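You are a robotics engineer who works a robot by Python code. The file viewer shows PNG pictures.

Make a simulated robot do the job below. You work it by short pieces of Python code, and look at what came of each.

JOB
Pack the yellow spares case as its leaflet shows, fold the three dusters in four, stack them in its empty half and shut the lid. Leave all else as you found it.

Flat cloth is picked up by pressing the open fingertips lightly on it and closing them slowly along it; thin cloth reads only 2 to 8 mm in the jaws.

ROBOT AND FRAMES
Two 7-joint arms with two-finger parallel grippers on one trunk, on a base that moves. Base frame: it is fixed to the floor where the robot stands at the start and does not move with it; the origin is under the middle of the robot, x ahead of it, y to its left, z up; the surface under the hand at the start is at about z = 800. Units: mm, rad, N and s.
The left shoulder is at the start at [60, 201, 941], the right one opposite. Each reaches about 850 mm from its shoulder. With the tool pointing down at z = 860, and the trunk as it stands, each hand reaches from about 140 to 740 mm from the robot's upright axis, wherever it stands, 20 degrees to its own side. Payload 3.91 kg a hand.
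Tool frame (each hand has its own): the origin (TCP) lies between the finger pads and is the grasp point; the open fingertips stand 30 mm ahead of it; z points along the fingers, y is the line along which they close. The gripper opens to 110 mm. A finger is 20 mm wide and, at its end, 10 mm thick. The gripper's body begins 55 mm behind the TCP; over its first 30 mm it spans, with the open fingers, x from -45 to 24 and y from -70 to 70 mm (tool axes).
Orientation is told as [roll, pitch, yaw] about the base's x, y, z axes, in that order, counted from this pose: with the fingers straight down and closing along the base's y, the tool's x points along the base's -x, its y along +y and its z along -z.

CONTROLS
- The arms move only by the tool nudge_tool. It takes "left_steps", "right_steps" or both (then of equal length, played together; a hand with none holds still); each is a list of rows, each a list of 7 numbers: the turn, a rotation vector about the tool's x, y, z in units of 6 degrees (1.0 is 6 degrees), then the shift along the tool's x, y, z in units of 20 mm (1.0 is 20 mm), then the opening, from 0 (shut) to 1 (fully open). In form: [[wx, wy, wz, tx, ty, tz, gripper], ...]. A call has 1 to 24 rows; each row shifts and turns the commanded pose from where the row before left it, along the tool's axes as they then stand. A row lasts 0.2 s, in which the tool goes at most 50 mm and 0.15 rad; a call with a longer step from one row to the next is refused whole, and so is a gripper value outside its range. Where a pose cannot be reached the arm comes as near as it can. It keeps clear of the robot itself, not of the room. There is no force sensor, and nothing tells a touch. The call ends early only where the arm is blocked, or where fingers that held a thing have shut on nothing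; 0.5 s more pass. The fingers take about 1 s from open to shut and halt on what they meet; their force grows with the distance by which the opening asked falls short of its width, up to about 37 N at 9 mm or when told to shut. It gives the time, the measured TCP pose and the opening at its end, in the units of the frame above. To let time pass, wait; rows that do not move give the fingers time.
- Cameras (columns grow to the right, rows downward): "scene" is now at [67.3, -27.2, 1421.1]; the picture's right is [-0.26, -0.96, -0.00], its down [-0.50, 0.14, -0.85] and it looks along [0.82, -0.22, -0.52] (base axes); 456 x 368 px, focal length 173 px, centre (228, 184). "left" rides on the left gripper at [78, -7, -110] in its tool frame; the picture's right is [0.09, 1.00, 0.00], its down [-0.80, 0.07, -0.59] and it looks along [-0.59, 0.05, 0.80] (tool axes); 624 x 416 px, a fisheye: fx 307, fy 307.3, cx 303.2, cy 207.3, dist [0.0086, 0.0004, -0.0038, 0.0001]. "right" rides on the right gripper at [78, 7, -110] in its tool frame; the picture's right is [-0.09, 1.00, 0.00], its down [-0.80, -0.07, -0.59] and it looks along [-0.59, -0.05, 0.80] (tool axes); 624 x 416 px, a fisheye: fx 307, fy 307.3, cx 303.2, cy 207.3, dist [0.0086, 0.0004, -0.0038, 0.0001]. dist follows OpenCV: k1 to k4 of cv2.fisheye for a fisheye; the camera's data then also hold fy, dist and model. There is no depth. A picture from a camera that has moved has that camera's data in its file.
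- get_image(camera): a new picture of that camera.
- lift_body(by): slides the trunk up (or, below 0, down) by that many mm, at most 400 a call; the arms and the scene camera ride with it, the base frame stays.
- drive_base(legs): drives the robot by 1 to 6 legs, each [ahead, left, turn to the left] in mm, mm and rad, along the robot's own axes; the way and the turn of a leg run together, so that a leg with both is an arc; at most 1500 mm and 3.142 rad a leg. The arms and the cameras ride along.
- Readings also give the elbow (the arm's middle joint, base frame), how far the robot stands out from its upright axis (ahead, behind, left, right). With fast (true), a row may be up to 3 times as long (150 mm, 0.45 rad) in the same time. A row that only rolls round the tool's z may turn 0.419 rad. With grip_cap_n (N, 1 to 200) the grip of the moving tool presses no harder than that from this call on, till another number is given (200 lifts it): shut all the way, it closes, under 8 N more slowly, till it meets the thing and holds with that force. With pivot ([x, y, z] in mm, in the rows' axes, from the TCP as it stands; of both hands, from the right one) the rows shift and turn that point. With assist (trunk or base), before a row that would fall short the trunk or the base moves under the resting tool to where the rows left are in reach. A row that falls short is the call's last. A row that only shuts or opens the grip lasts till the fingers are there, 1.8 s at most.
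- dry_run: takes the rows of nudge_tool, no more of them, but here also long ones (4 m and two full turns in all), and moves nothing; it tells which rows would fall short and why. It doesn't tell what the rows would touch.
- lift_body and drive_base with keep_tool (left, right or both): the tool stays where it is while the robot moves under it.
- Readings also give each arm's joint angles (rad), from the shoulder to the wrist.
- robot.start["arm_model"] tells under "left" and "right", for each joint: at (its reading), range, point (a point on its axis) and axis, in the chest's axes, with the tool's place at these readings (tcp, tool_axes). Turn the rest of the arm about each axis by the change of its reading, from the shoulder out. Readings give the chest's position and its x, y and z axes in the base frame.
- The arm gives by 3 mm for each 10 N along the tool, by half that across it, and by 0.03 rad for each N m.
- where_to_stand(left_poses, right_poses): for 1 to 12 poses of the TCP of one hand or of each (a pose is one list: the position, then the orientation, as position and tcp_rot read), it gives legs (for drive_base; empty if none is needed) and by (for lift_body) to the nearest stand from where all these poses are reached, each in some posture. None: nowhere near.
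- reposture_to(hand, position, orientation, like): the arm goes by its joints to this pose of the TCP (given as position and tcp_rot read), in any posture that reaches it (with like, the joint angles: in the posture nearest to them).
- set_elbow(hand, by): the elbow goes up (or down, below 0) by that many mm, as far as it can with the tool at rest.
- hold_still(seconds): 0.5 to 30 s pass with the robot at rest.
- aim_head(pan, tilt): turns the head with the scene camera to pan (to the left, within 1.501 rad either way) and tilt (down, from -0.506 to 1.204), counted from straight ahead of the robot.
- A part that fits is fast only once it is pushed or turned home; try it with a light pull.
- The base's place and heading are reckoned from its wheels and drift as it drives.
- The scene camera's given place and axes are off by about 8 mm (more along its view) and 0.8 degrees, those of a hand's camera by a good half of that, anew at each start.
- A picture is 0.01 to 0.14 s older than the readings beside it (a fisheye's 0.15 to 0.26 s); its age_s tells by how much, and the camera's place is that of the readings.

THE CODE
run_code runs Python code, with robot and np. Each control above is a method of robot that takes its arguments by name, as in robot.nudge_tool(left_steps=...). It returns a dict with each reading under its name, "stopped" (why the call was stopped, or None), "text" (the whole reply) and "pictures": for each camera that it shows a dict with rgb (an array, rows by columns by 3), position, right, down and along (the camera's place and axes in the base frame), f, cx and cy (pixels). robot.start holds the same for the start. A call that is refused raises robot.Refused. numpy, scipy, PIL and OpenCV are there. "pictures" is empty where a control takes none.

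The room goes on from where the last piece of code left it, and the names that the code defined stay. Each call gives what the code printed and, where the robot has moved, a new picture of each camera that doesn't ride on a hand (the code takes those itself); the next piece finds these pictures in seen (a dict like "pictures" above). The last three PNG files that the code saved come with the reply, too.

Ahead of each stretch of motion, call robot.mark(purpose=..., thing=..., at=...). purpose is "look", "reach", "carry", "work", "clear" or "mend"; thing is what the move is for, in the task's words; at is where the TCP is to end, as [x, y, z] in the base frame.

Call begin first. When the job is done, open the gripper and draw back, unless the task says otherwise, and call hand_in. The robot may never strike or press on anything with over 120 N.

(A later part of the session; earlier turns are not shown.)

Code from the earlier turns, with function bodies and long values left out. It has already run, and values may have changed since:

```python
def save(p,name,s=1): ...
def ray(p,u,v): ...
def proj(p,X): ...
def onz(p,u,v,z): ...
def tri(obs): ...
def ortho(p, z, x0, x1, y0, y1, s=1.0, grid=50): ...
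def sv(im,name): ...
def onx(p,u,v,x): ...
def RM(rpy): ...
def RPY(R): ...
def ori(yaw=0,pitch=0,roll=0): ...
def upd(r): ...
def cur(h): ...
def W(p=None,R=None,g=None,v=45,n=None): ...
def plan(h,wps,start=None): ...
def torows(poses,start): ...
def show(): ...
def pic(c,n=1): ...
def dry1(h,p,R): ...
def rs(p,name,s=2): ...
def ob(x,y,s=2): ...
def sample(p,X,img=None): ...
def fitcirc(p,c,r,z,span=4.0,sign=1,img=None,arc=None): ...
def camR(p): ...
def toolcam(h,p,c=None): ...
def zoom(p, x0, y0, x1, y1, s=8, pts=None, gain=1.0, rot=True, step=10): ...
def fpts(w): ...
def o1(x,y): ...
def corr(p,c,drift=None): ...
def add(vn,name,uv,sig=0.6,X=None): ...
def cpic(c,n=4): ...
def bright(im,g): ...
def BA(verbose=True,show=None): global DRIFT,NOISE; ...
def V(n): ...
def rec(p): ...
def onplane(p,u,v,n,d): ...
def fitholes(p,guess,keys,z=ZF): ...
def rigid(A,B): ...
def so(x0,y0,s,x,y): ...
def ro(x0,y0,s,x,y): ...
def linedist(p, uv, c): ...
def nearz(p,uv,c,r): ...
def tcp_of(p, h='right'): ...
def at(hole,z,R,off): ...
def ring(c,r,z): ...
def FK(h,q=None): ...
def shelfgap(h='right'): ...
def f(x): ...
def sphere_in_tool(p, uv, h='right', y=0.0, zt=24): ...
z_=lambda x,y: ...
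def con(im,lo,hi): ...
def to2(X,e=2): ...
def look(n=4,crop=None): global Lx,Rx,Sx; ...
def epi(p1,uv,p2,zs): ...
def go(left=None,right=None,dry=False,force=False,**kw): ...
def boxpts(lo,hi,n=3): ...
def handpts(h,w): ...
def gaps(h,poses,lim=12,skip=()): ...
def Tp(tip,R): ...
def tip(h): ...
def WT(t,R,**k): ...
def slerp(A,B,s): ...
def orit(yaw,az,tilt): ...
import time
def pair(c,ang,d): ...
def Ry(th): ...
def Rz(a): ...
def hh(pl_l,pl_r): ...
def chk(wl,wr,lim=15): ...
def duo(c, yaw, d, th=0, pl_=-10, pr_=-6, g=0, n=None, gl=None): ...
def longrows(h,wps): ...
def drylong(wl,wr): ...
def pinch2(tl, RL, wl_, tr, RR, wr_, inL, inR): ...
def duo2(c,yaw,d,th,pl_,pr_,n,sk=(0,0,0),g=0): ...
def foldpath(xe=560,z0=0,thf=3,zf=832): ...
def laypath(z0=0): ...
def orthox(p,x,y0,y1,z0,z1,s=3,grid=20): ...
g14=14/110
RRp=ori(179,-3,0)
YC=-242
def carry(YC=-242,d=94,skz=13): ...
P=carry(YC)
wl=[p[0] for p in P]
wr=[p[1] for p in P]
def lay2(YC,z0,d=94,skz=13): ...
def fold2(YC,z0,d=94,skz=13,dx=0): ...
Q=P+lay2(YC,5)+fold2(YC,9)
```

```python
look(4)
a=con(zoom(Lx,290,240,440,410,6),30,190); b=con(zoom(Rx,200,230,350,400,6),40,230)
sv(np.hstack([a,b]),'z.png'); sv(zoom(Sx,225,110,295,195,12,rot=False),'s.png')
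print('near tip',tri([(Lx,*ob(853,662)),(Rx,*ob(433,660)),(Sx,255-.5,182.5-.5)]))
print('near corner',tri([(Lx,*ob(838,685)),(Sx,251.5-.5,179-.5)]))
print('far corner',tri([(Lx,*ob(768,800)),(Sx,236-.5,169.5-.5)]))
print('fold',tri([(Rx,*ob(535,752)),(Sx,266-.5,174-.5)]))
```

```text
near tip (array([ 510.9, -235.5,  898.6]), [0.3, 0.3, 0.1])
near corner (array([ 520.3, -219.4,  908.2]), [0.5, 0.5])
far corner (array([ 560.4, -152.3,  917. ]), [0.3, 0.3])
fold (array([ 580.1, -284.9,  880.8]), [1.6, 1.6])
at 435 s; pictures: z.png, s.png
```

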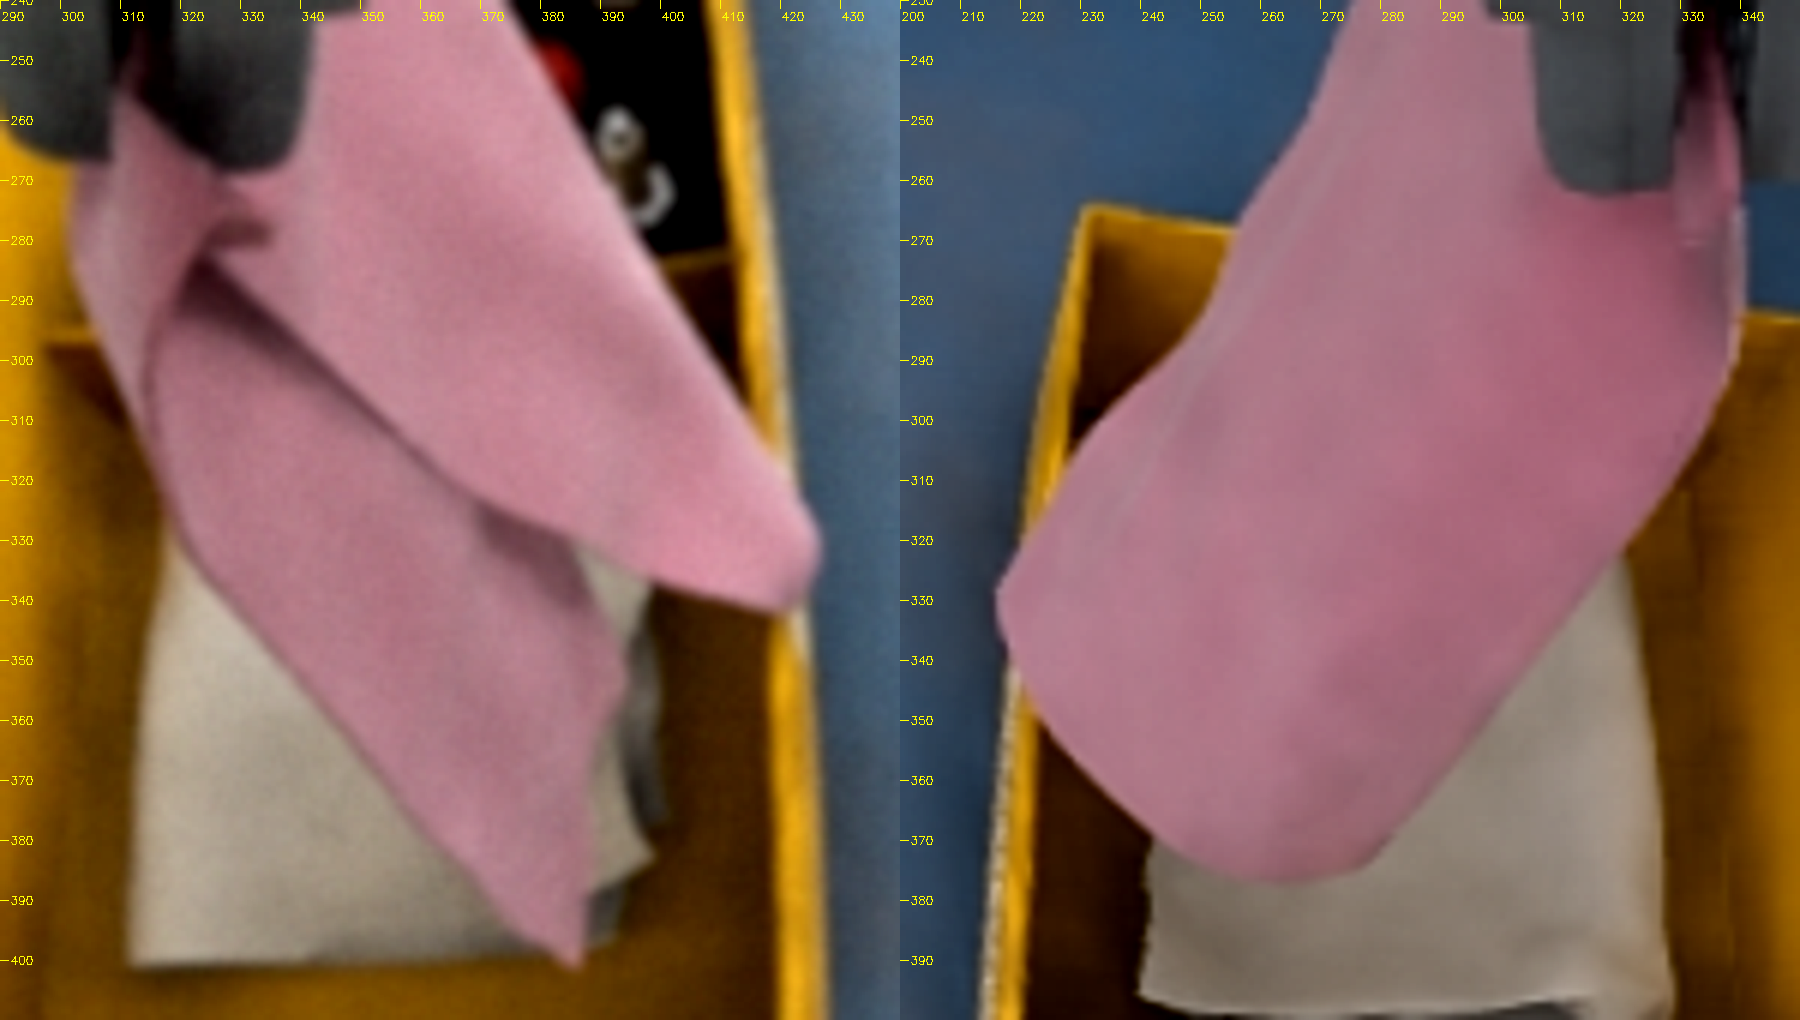

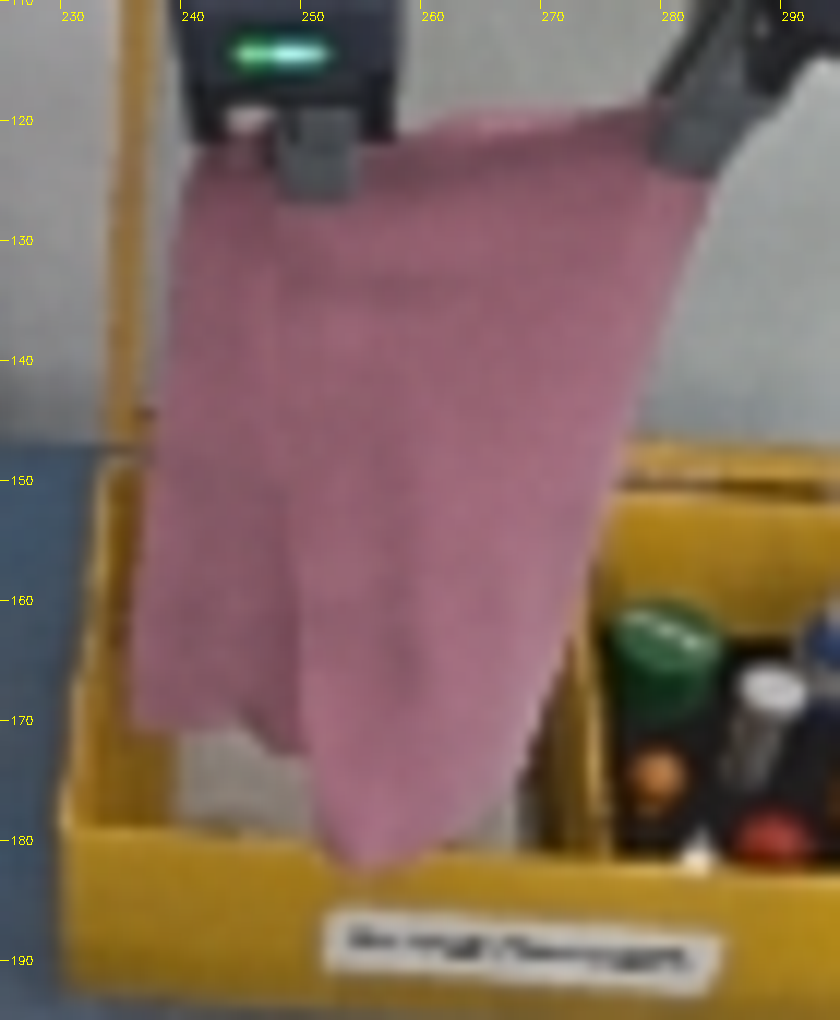

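```python
P=[duo2([560,YC,1168],-90,94,22,-7,-9,2,(0,0,13)),duo2([580,YC,1166],-90,94,22,-7,-9,2,(0,0,13))]
wl=[p[0] for p in P]; wr=[p[1] for p in P]
chk(wl,wr,25)
robot.mark(purpose='carry',thing='pink duster',at=[569,-192,1188])
go(left=wl,right=wr,cmd=True)
time.sleep(1.5)
look(4)
a=con(zoom(Lx,290,240,440,410,6),30,190); b=con(zoom(Rx,200,230,350,400,6),40,230)
sv(np.hstack([a,b]),'z.png'); sv(zoom(Sx,225,100,295,195,11,rot=False),'s.png')
print(tip('left'),tip('right'))
```

```text
n 4 4 L {} R {} hands (31.4, 0)
rows 4
left [ 566.7 -194.6 1185.5] [ 22.1  -6.1 -93.1] w 3.4 elbow [278.0, 36.0, 1272.0] q [-0.33, 0.742, 0.677, 0.853, -0.866, 1.55, -0.855]
right [ 568.3 -295.1 1197.9] [-21.8  -8.6  93.7] w 4.2 elbow [213.0, -444.0, 1306.0] q [-0.269, 0.494, 0.236, 0.972, -0.426, 1.424, -1.21]
t 436.3 base [2.1, -180.1, -0.0] chest [2.7, -179.8, 1011.9]
[ 577.8 -198.1 1157.9] [ 579.1 -290.2 1170.4]
at 438 s; pictures: scene, z.png, s.png
```

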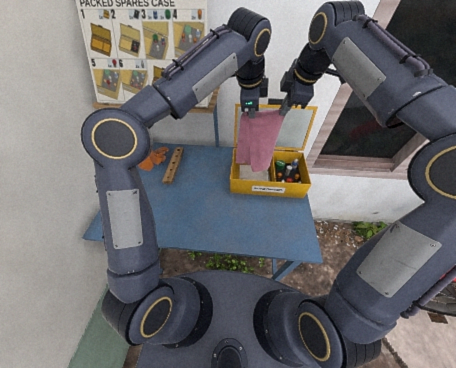

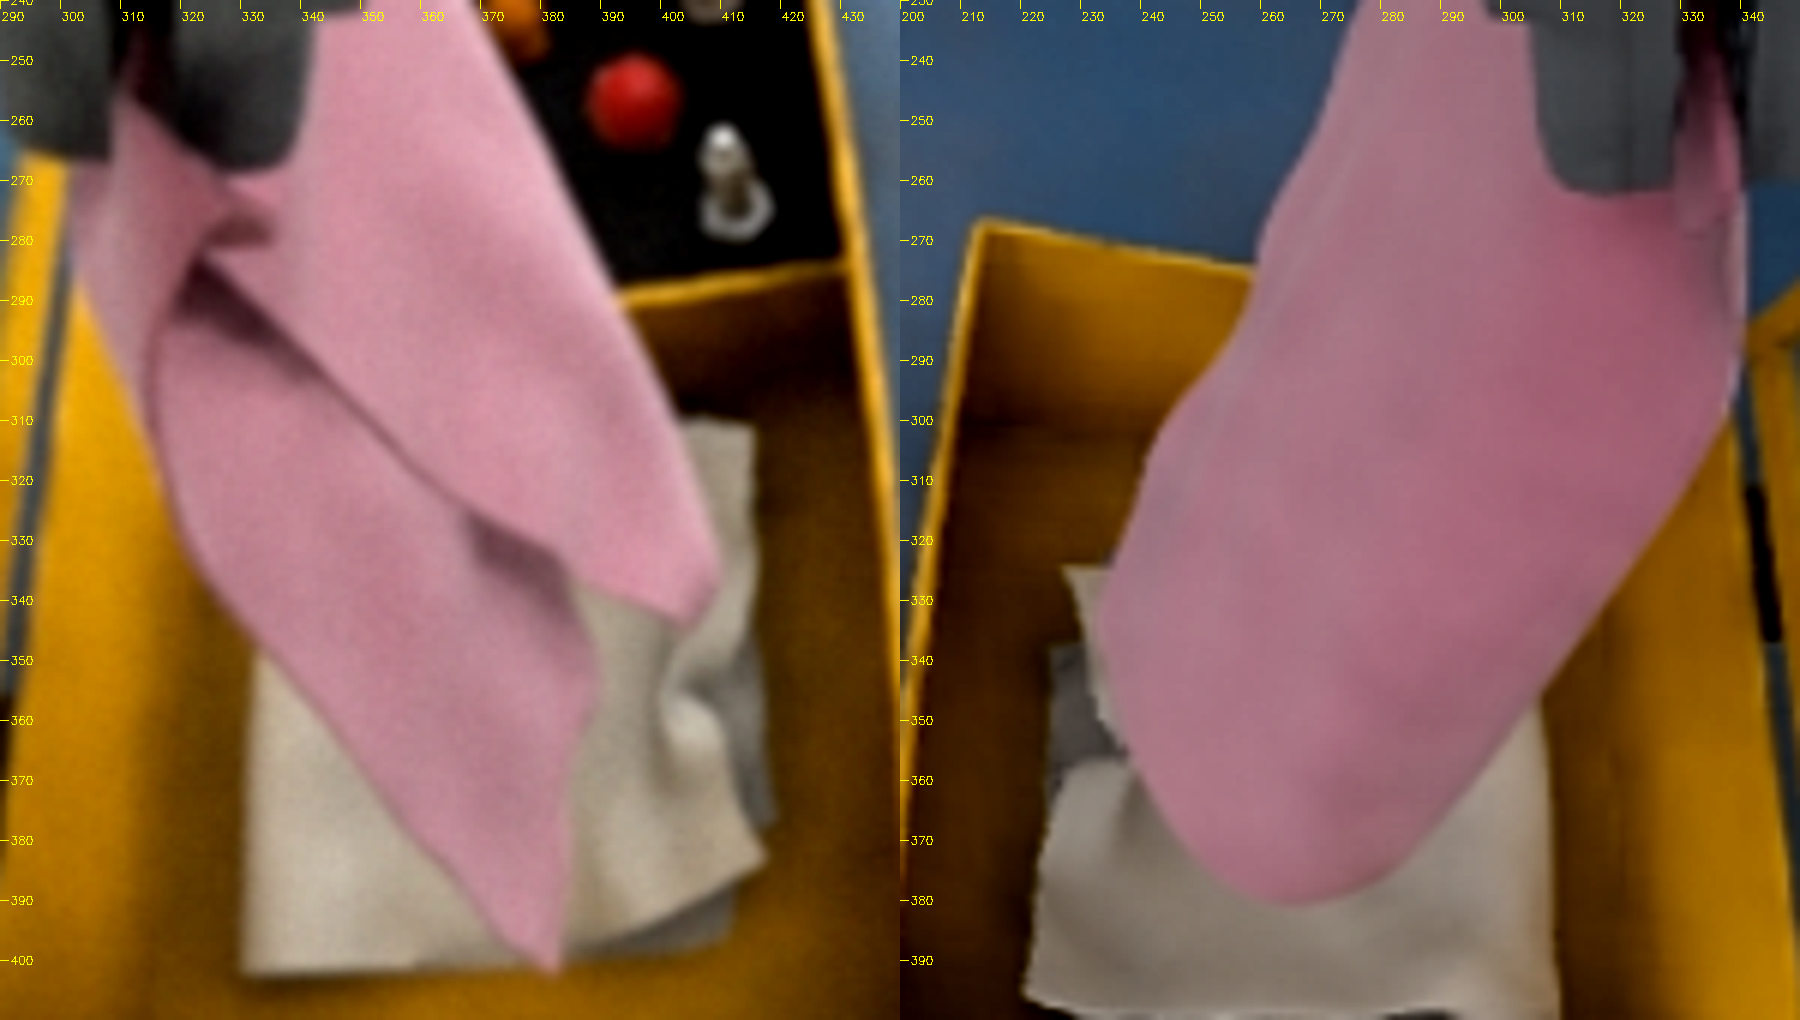

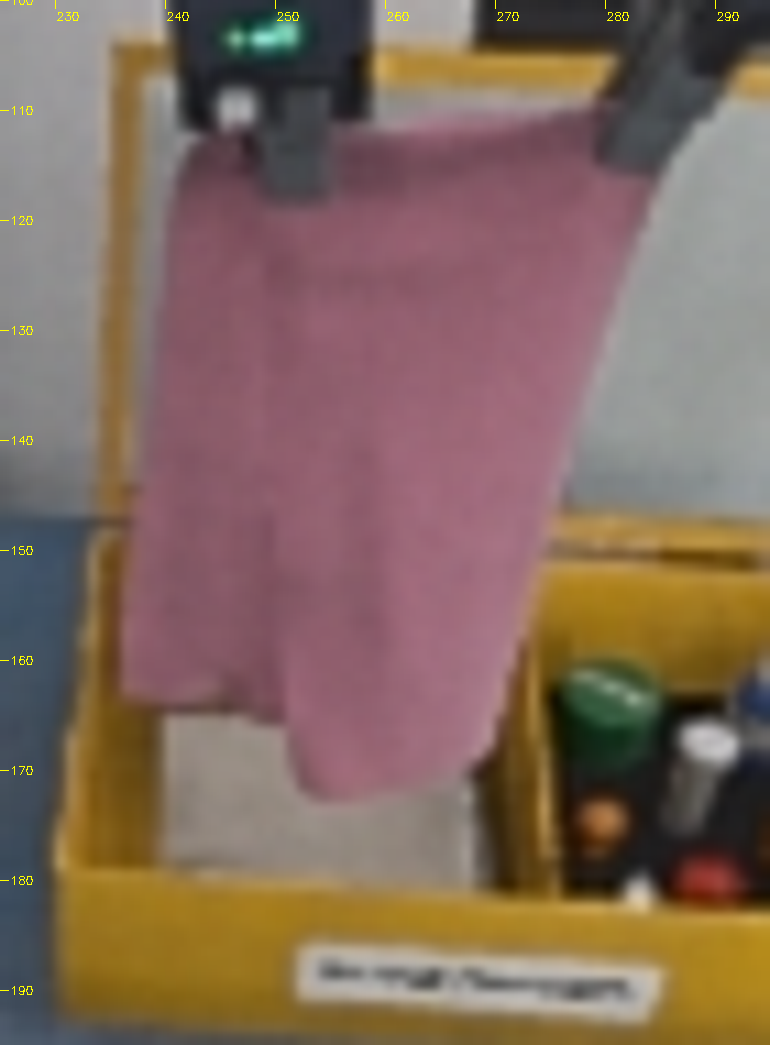

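```python
print('near tip',tri([(Lx,*o1(409.5,334)),(Rx,*o1(232.5,334)),(Sx,255-.5,172.7-.5)]))
print('near corner',tri([(Lx,*o1(403,344.5)),(Sx,251.7-.5,170.5-.5)]))
print('far corner',tri([(Lx,*o1(382,402)),(Sx,236-.5,163.3-.5)]))
print('far mid',tri([(Lx,*o1(389.5,354)),(Sx,249-.5,165.5-.5)]))
for z in (905,915,925): print('fold',z,onz(Rx,*o1(267,381),z),onz(Sx,269.5-.5,168.5-.5,z))
sv(orthox(Sx,578,-330,-120,860,1190,3),'s.png')
```

```text
near tip (array([ 557.1, -235.2,  908.8]), [1.0, 0.4, 1.1])
near corner (array([ 564.9, -220.8,  913.2]), [1.2, 1.2])
far corner (array([ 588.5, -150.3,  926.4]), [0.0, 0.0])
far mid (array([ 579.7, -207. ,  926.8]), [0.4, 0.4])
fold 905 [ 603.7 -292.4  905. ] [ 590.5 -297.8  905. ]
fold 915 [ 601.6 -295.   915. ] [ 580.7 -295.5  915. ]
fold 925 [ 599.4 -297.6  925. ] [ 571.  -293.3  925. ]
at 438 s; pictures: s.png
```

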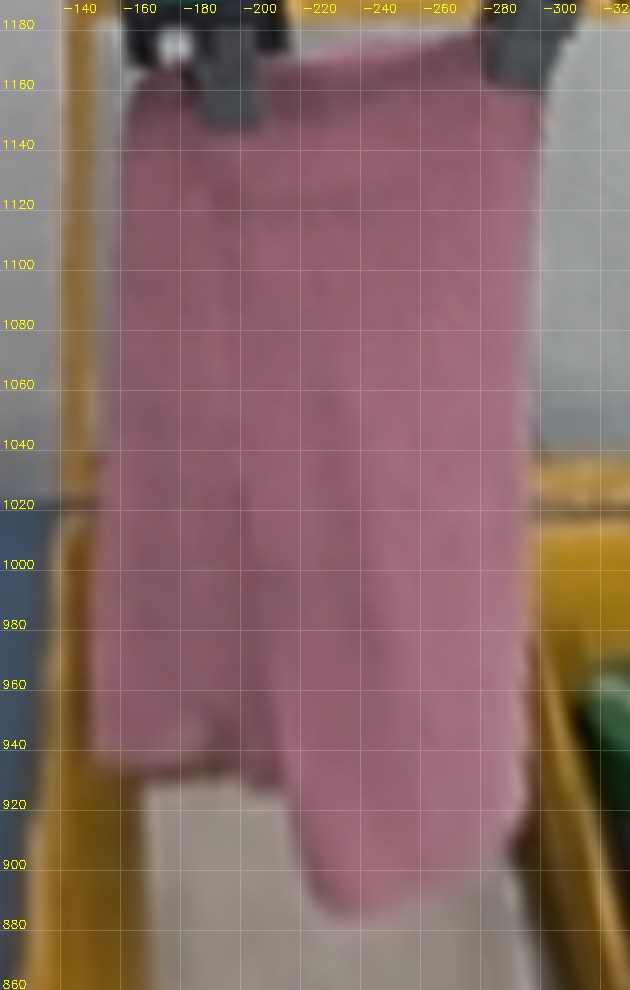

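```python
P=[duo2([530,-218,1172],-80,94,20,-8,-8,2,(0,0,13)),duo2([462,-125,1160],-54,94,14,-9,-7,4,(0,0,13)),duo2([415,10,1112],-24,94,8,-10,-6,5,(0,0,13)),duo2([400,125,1068],-3,94,6,-10,-6,4,(0,0,13)),duo2([398,138,1042],0,94,6,-10,-6,2,(0,0,13)),duo2([398,105,1012],0,94,10,-10,-6,2,(0,-2,13))]
P2=[duo2([398,45,958],0,94,14,-10,-6,3,(0,-5,11)),duo2([398,-18,895],0,94,16,-10,-6,3,(0,-8,9)),duo2([398,-62,845],0,94,16,-10,-6,2,(0,-11,5)),duo2([398,-78,818],0,94,16,-10,-6,2,(0,-13,1))]
wl=[p[0] for p in P+P2]; wr=[p[1] for p in P+P2]
chk(wl,wr,25)
print(drylong(wl,wr))
go(left=wl,right=wr,dry=True,cmd=True)
```

```text
n 29 29 L {} R {('cam', 'caseL'): (24.7, 28)} hands (27.4, 8)
right hand would fall short: row 4, 5 (row 4: joint 4, 6 at its end (1 is at the shoulder); short by 88.0 mm and 0.227 rad; another posture of the arm reaches the last pose; with assist the robot looks for a place from which the rows are in reach)
rows 29 right hand would fall short: row 7, 8, 9 (row 7: joint 4, 6 at its end (1 is at the shoulder); short by 9.0 mm and 0.017 rad; another posture of the arm reaches the last pose; with assist the robot looks for a place from which the rows are in reach)
at 438 s; pictures: scene
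```

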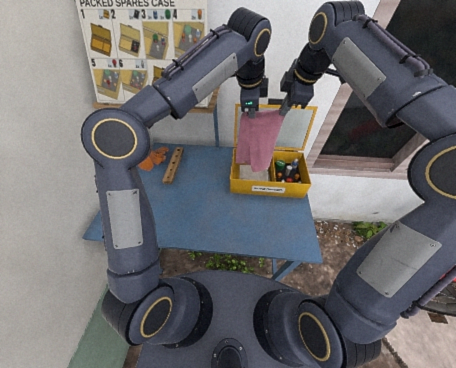

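```python
def back(xc=392,y0=125,th=24):
    return [duo2([530,-218,1172],-80,94,21,-8,-8,2,(0,0,13)),duo2([462,-125,1160],-54,94,21,-9,-7,4,(0,0,13)),duo2([412,5,1112],-24,94,22,-10,-6,5,(0,0,13)),duo2([xc+2,y0-10,1068],-3,94,th,-10,-6,4,(0,0,13)),duo2([xc,y0,1042],0,94,th,-10,-6,2,(0,0,13)),duo2([xc,y0-30,1012],0,94,th,-10,-6,2,(0,-2,13)),
      duo2([xc,y0-88,958],0,94,22,-10,-6,3,(0,-5,11)),duo2([xc,y0-150,895],0,94,19,-10,-6,3,(0,-8,9)),duo2([xc,y0-194,845],0,94,16,-10,-6,2,(0,-11,5)),duo2([xc,y0-208,818],0,94,14,-10,-6,2,(0,-13,1))]
for y0,th in [(135,26),(125,24),(115,22)]:
    P=back(392,y0,th); wl=[p[0] for p in P]; wr=[p[1] for p in P]
    chk(wl,wr,25); print(y0,th,drylong(wl,wr))
```

```text
n 29 29 L {} R {} hands (27.7, 8)
135 26 every row is in reach
n 29 29 L {} R {} hands (27.7, 8)
125 24 every row is in reach
n 29 29 L {} R {} hands (27.7, 8)
115 22 every row is in reach
at 438 s; pictures: scene
```

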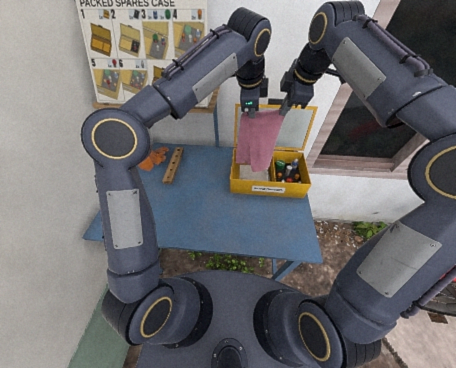

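```python
P=back(392,135,26)
P[3]=duo2([394,138,1068],-3,94,27,-10,-6,4,(0,0,13)); P[4]=duo2([392,128,1044],0,94,26,-10,-6,2,(0,0,13))
wl=[p[0] for p in P]; wr=[p[1] for p in P]
robot.mark(purpose='mend',thing='pink duster',at=[340,-74,846])
go(left=wl,right=wr,cmd=True)
look(5)
sv(ortho(Sx,803,250,500,-160,230,3,20),'s.png'); rs(Lx,'l.png'); rs(Rx,'r.png')
print(tip('left'),tip('right'))
```

```text
rows 29
left [338.8 -73.7 844.5] [14.5 -9.6 -3. ] w 3.4 elbow [264.0, 77.0, 1277.0] q [-0.182, 0.653, 0.419, 2.25, -1.19, 0.944, 1.545]
right [439.8 -87.6 847. ] [ -14.    -6.2 -178.5] w 4.2 elbow [337.0, -376.0, 1204.0] q [-0.255, 1.016, 0.449, 1.522, -0.543, 0.89, -2.213]
t 445.6 base [2.1, -180.1, -0.0] chest [2.5, -179.1, 1011.8]
[344.  -66.5 815.9] [436.5 -80.4 818.1]
at 446 s; pictures: scene, s.png, l.png, r.png
```

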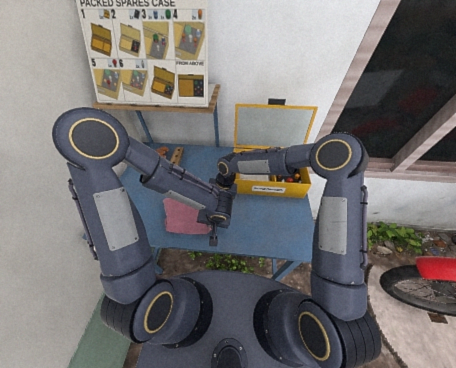

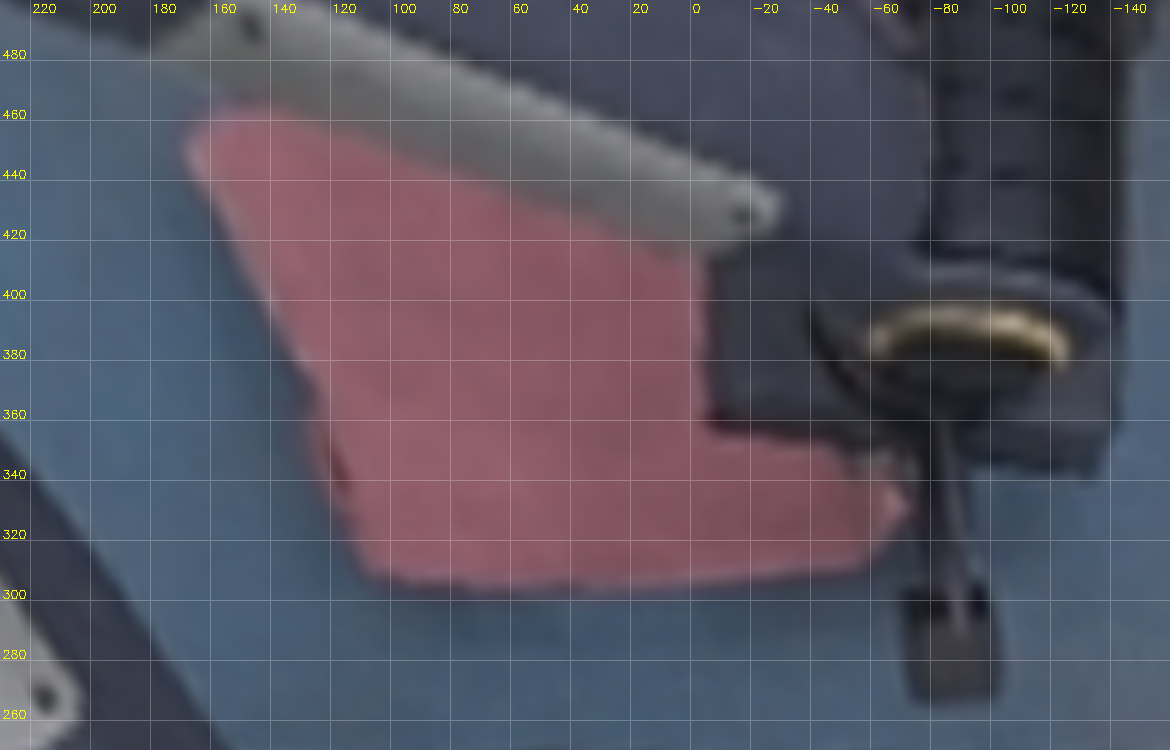

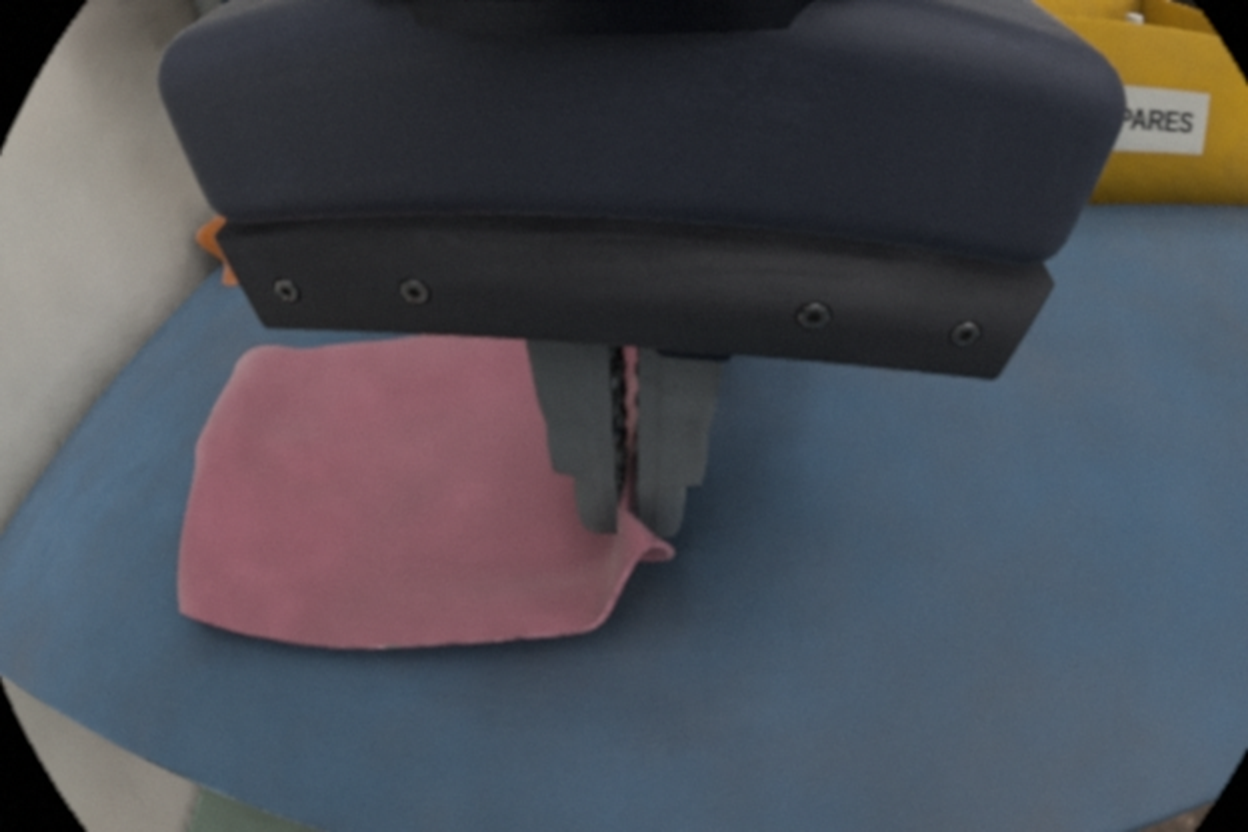

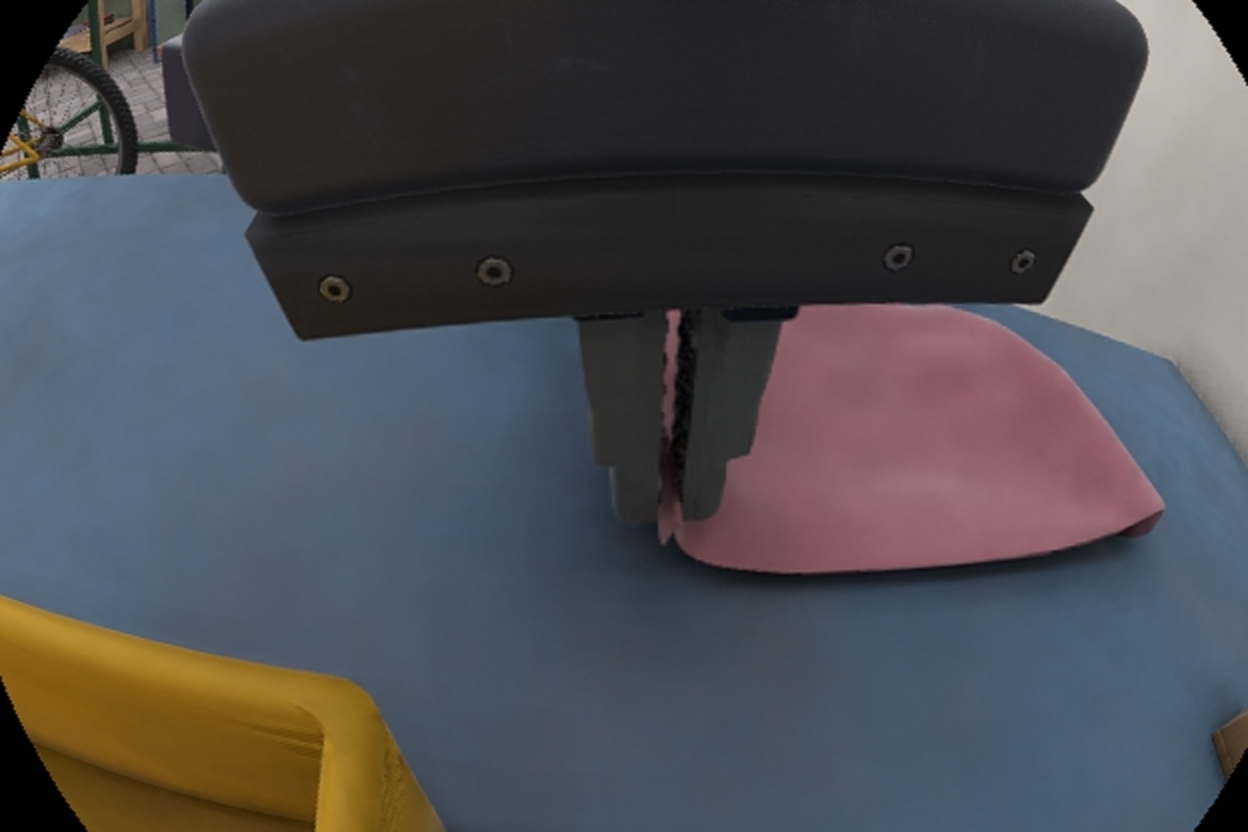

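```python
xc=392
P=[duo2([xc,-55,850],0,94,16,-10,-6,2,(0,-11,5)),duo2([xc,-5,905],0,94,19,-10,-6,2,(0,-8,9)),duo2([xc,55,970],0,94,23,-10,-6,2,(0,-5,11)),duo2([xc,108,1032],0,94,26,-10,-6,3,(0,-2,13)),duo2([xc,134,1070],0,94,27,-10,-6,3,(0,0,13))]
wl=[p[0] for p in P]; wr=[p[1] for p in P]
robot.mark(purpose='mend',thing='pink duster',at=[340,120,1090])
go(left=wl,right=wr,cmd=True)
time.sleep(2)
look(4)
sv(zoom(Sx,110,120,260,250,7,rot=False),'s.png'); rs(Lx,'l.png'); rs(Rx,'r.png')
print(tip('left'),tip('right'))
```

```text
rows 12
left [ 339.4  120.3 1088.6] [27.6 -8.9 -5.2] w 3.4 elbow [13.0, 133.0, 1327.0] q [0.08, -0.147, 0.363, 2.004, -0.805, 1.393, 0.398]
right [ 440.4  120.3 1102.8] [ -26.8   -5.6 -177.4] w 4.2 elbow [290.0, -218.0, 1198.0] q [-0.759, 1.215, 0.602, 0.431, -0.403, 1.529, -2.157]
t 448.6 base [2.1, -180.1, -0.0] chest [1.9, -178.2, 1011.8]
[ 344.8  133.8 1062.3] [ 437.2  133.7 1076.2]
at 451 s; pictures: scene, s.png, l.png, r.png
```

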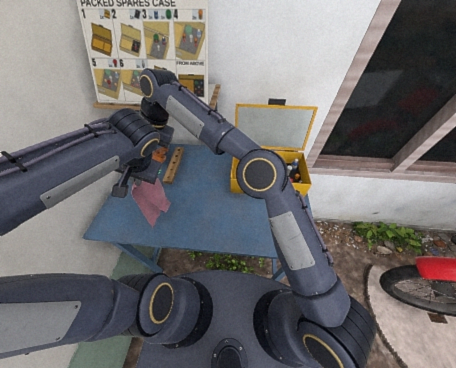

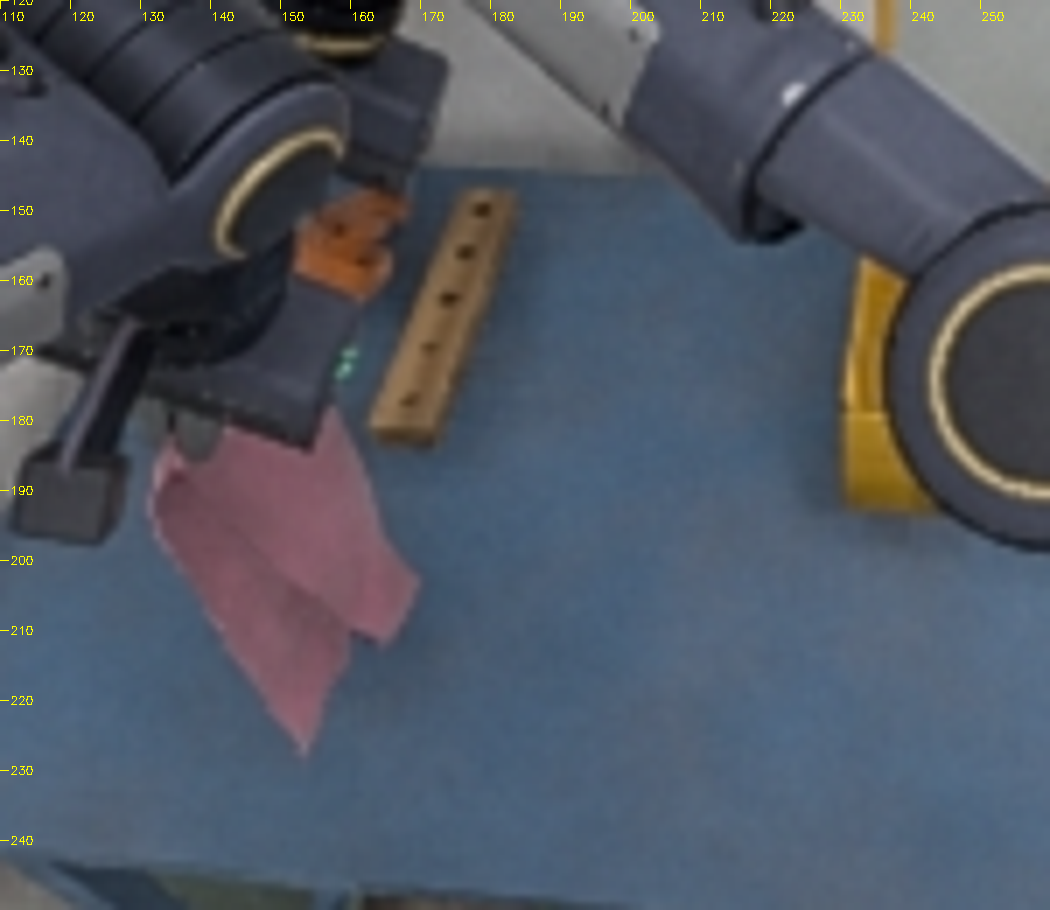

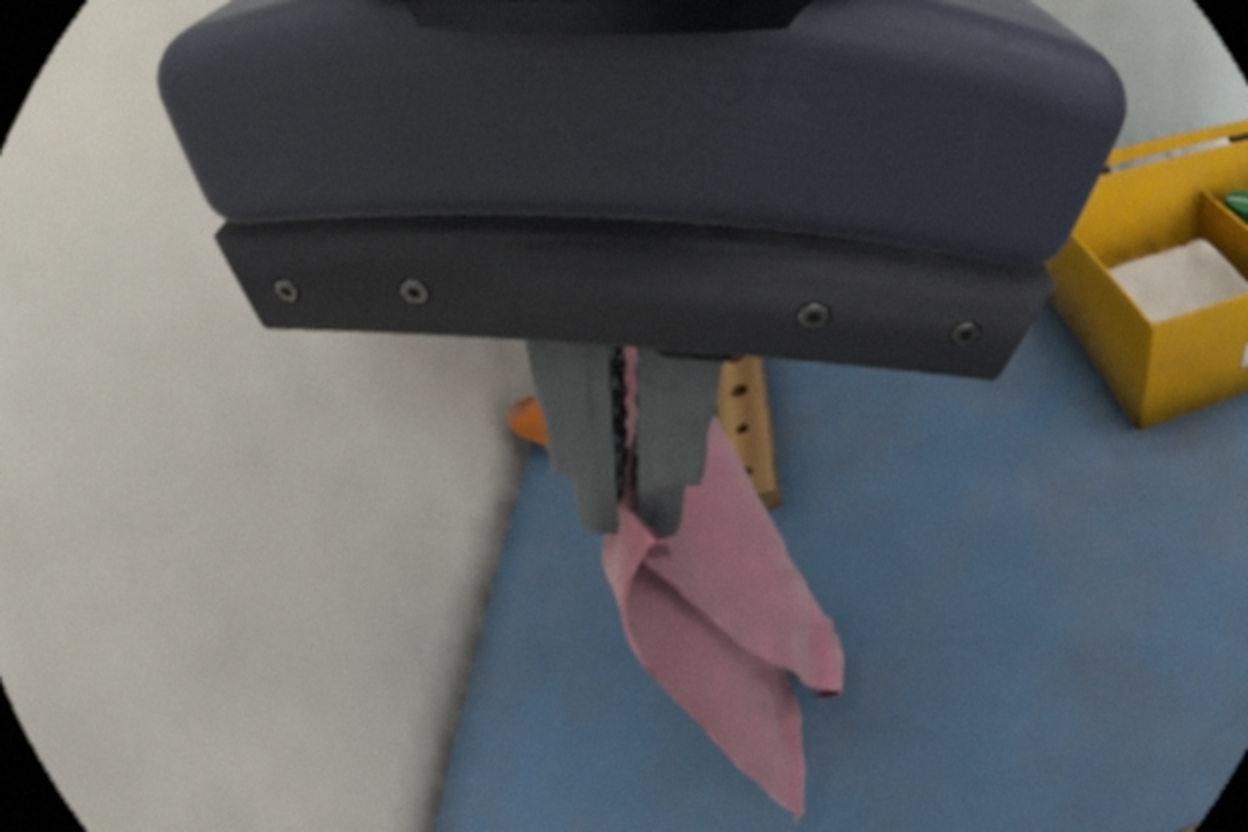

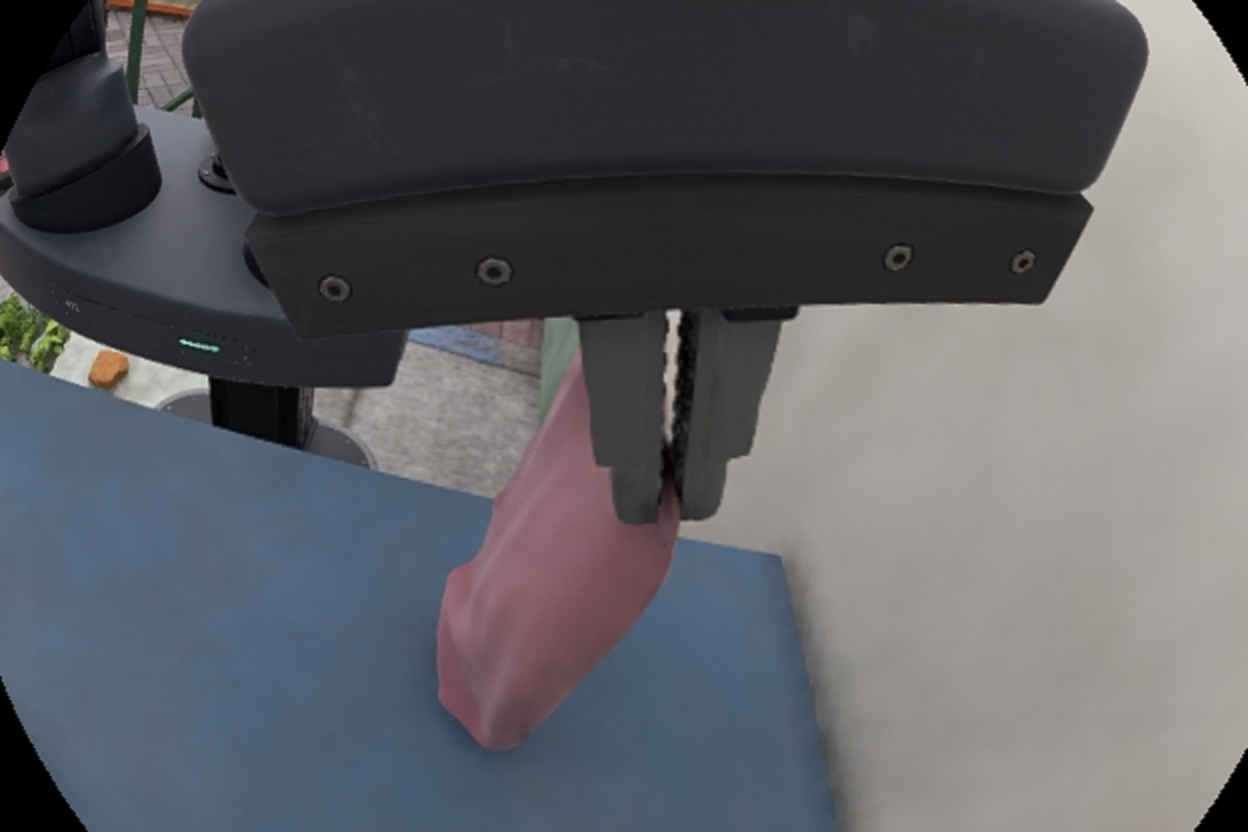

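```python
print('B',tri([(Lx,*ob(799,820)),(Sx,153.5-.5,228.3-.5)]))
print('C',tri([(Lx,*ob(840,692)),(Sx,165-.5,212.3-.5),(Rx,*ob(449,573))]))
print('mid',tri([(Sx,170-.5,203-.5),(Rx,*ob(440,697))]))
xc=392
P=[duo2([xc,122,1054],0,94,26,-10,-6,2,(0,0,13)),duo2([xc,85,1036],0,94,25,-10,-6,3,(0,-1,13)),duo2([xc,30,1012],0,94,24,-10,-6,3,(0,-3,13)),duo2([xc,-30,970],0,94,22,-10,-6,3,(0,-5,11)),duo2([xc,-85,905],0,94,18,-10,-6,3,(0,-8,9)),duo2([xc,-122,850],0,94,14,-10,-4,2,(0,-11,5)),duo2([xc,-136,817],0,94,12,-10,-3,2,(0,-13,1))]
wl=[p[0] for p in P]; wr=[p[1] for p in P]
chk(wl,wr,25); go(left=wl,right=wr,dry=True,cmd=True)
```

```text
B (array([300.3, 145.2, 837.8]), [0.1, 0.1])
C (array([359. , 113.4, 865.5]), [2.4, 2.9, 1.4])
mid (array([422.4, 120.6, 828.9]), [0.2, 0.2])
n 18 18 L {} R {} hands (24.0, 17)
rows 18 every row is in reach
at 451 s; pictures: scene
```

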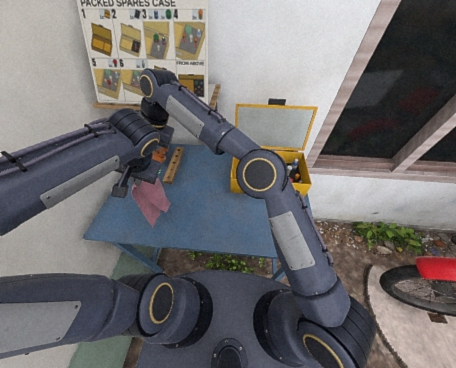

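```python
robot.mark(purpose='mend',thing='pink duster',at=[340,-136,846])
go(left=wl,right=wr,cmd=True)
look(5)
sv(ortho(Sx,803,250,500,-220,170,3,20),'s.png'); rs(Lx,'l.png'); rs(Rx,'r.png')
print(tip('left'),tip('right'))
```

```text
rows 18
left [ 338.6 -135.   843.3] [12.4 -9.9 -2.4] w 3.4 elbow [288.0, 43.0, 1262.0] q [-0.278, 0.77, 0.485, 2.143, -1.154, 1.0, 1.635]
right [ 438.1 -150.2  846.9] [ -12.1   -3.2 -179.1] w 4.2 elbow [319.0, -416.0, 1225.0] q [-0.161, 0.895, 0.424, 1.682, -0.599, 0.826, -2.234]
t 455.1 base [2.1, -180.1, -0.0] chest [2.3, -179.4, 1011.6]
[ 343.9 -128.8  814.4] [ 436.4 -143.9  817.6]
at 455 s; pictures: scene, s.png, l.png, r.png
```

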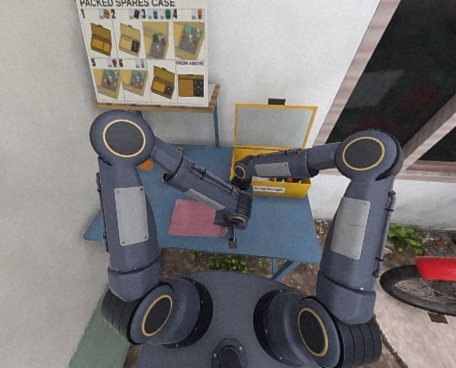

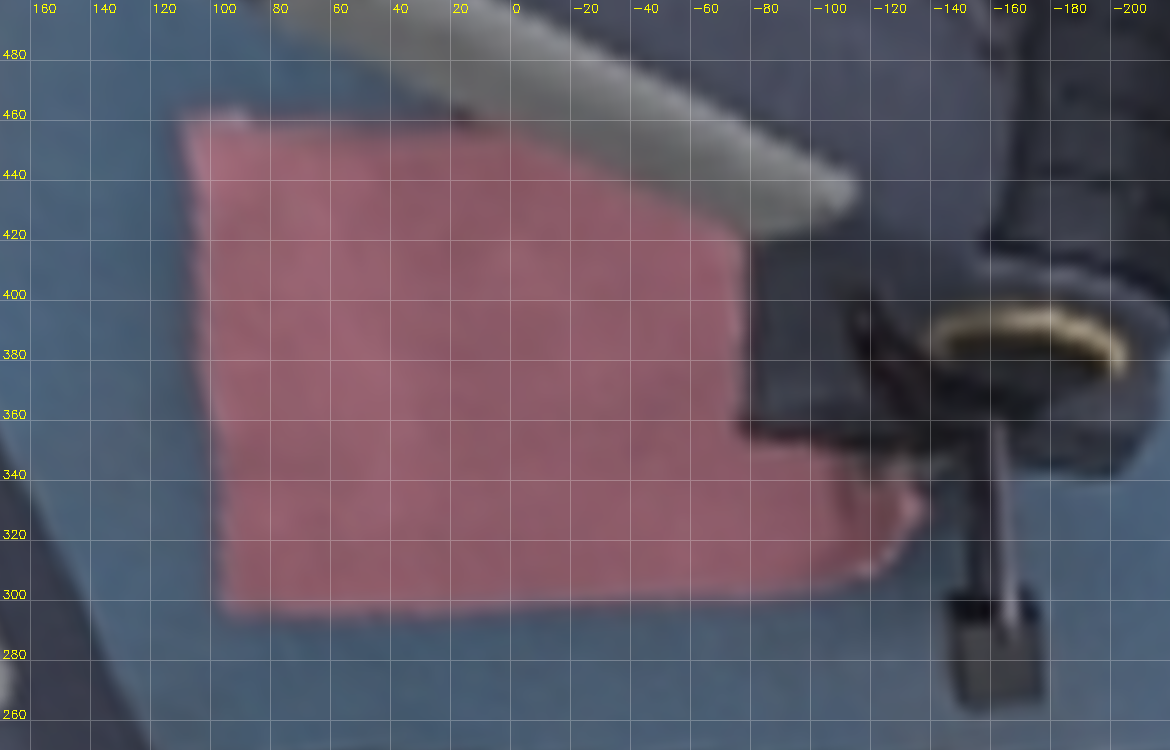

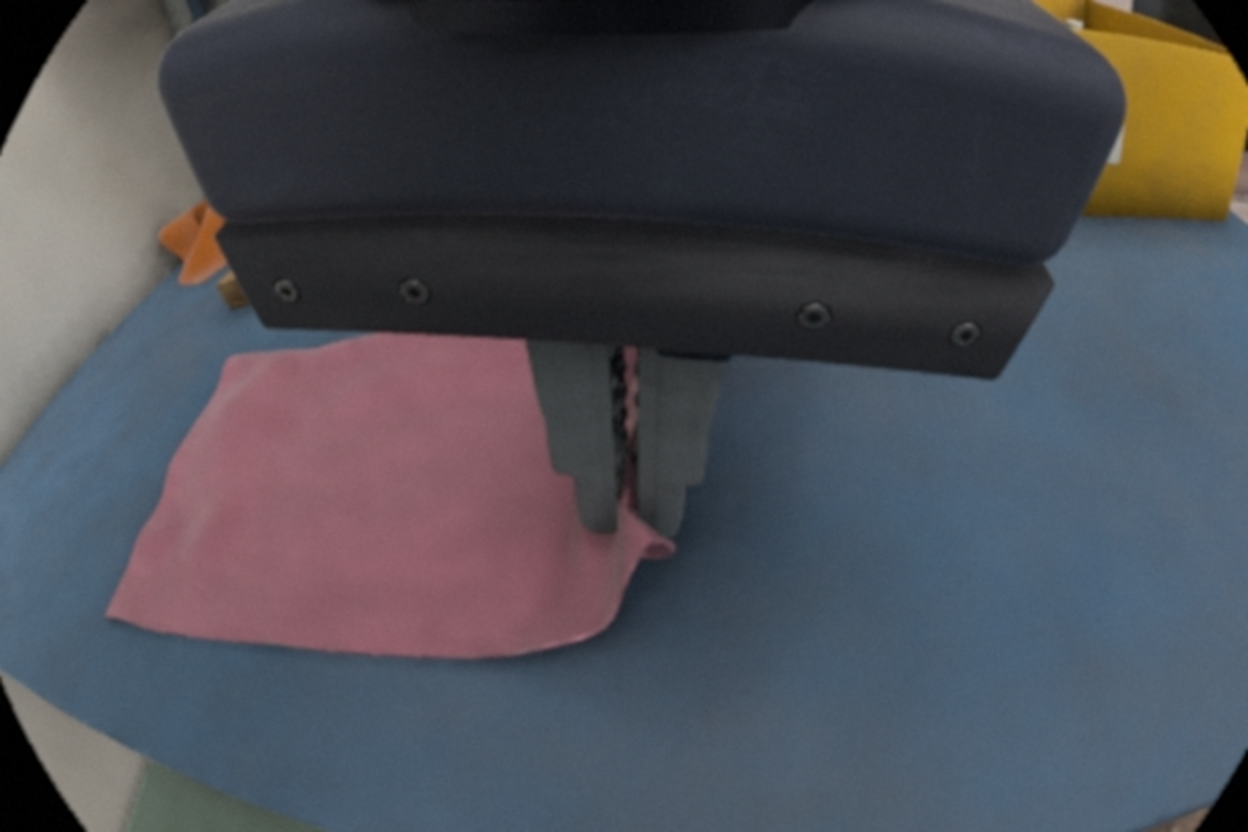

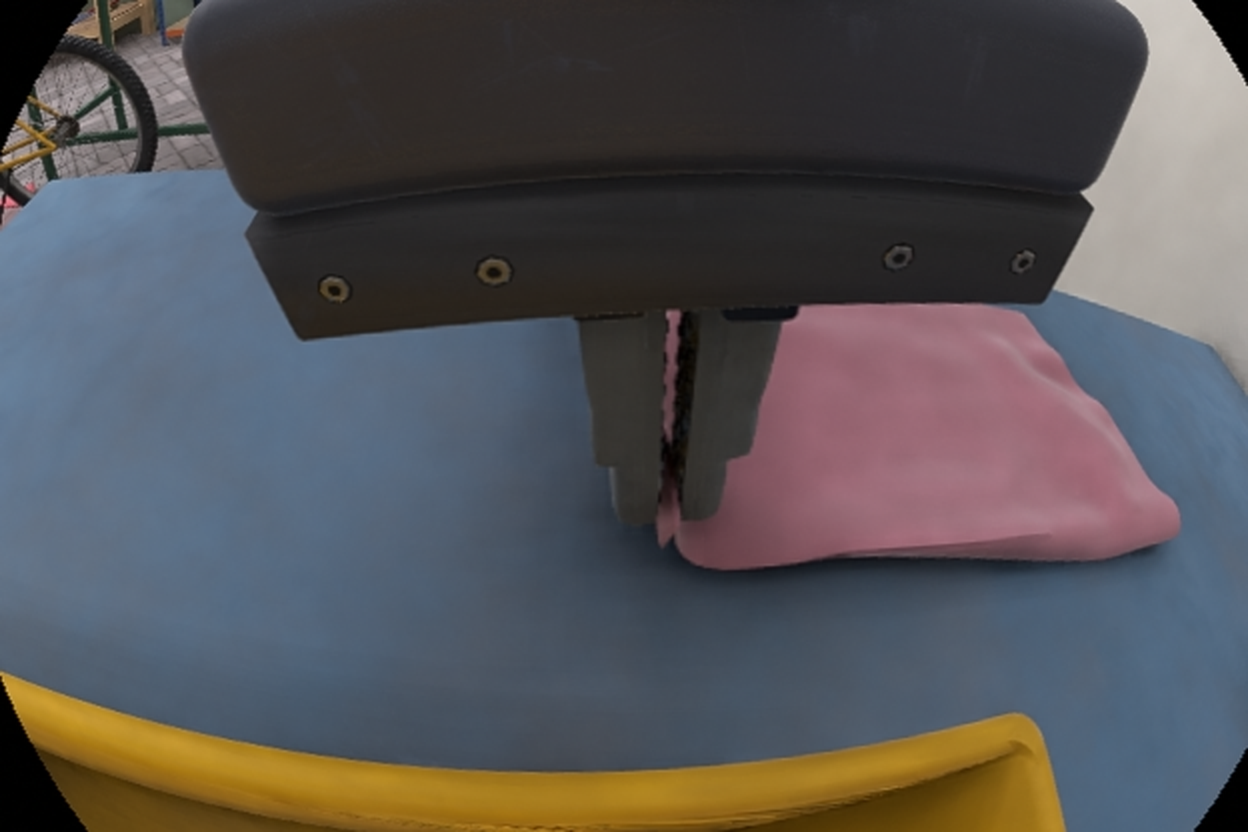

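```python
P=[duo2([xc,-136,817],0,94,12,-10,-3,1,(0,-13,1),g=g14),duo2([xc,-136,817],0,94,12,-10,-3,1,(0,-13,1),g=g14),duo2([xc,-156,813],0,94,9,-10,-3,2,(0,-13,1),g=g14),duo2([xc,-186,811],0,94,5,-10,-2,2,(0,-13,1),g=g14),duo2([xc,-190,850],0,94,2,-10,-2,2,(0,-13,1),g=0.2)]
wl=[p[0] for p in P]; wr=[p[1] for p in P]
RB=ori(-130,0,0); RA=ori(135,0,0)
wl2=[WT([335,-60,880],ori(-45,-5,0),g=0.25,n=6),WT([318,40,875],ori(-95,0,0),g=0.3,n=6),WT([308,84,845],RB,g=40/110,n=5)]
wr2=[WT([425,-200,872],ori(172,0,0),g=0.25,n=6),WT([350,-175,868],ori(145,0,0),g=0.3,n=6),WT([318,-155,848],RA,g=40/110,n=5)]
chk(wl+wl2,wr+wr2,20); go(left=wl+wl2,right=wr+wr2,dry=True,cmd=True)
```

```text
n 26 25 L {} R {} hands (15.9, 9)
rows 26 every row is in reach
at 455 s; pictures: scene
```

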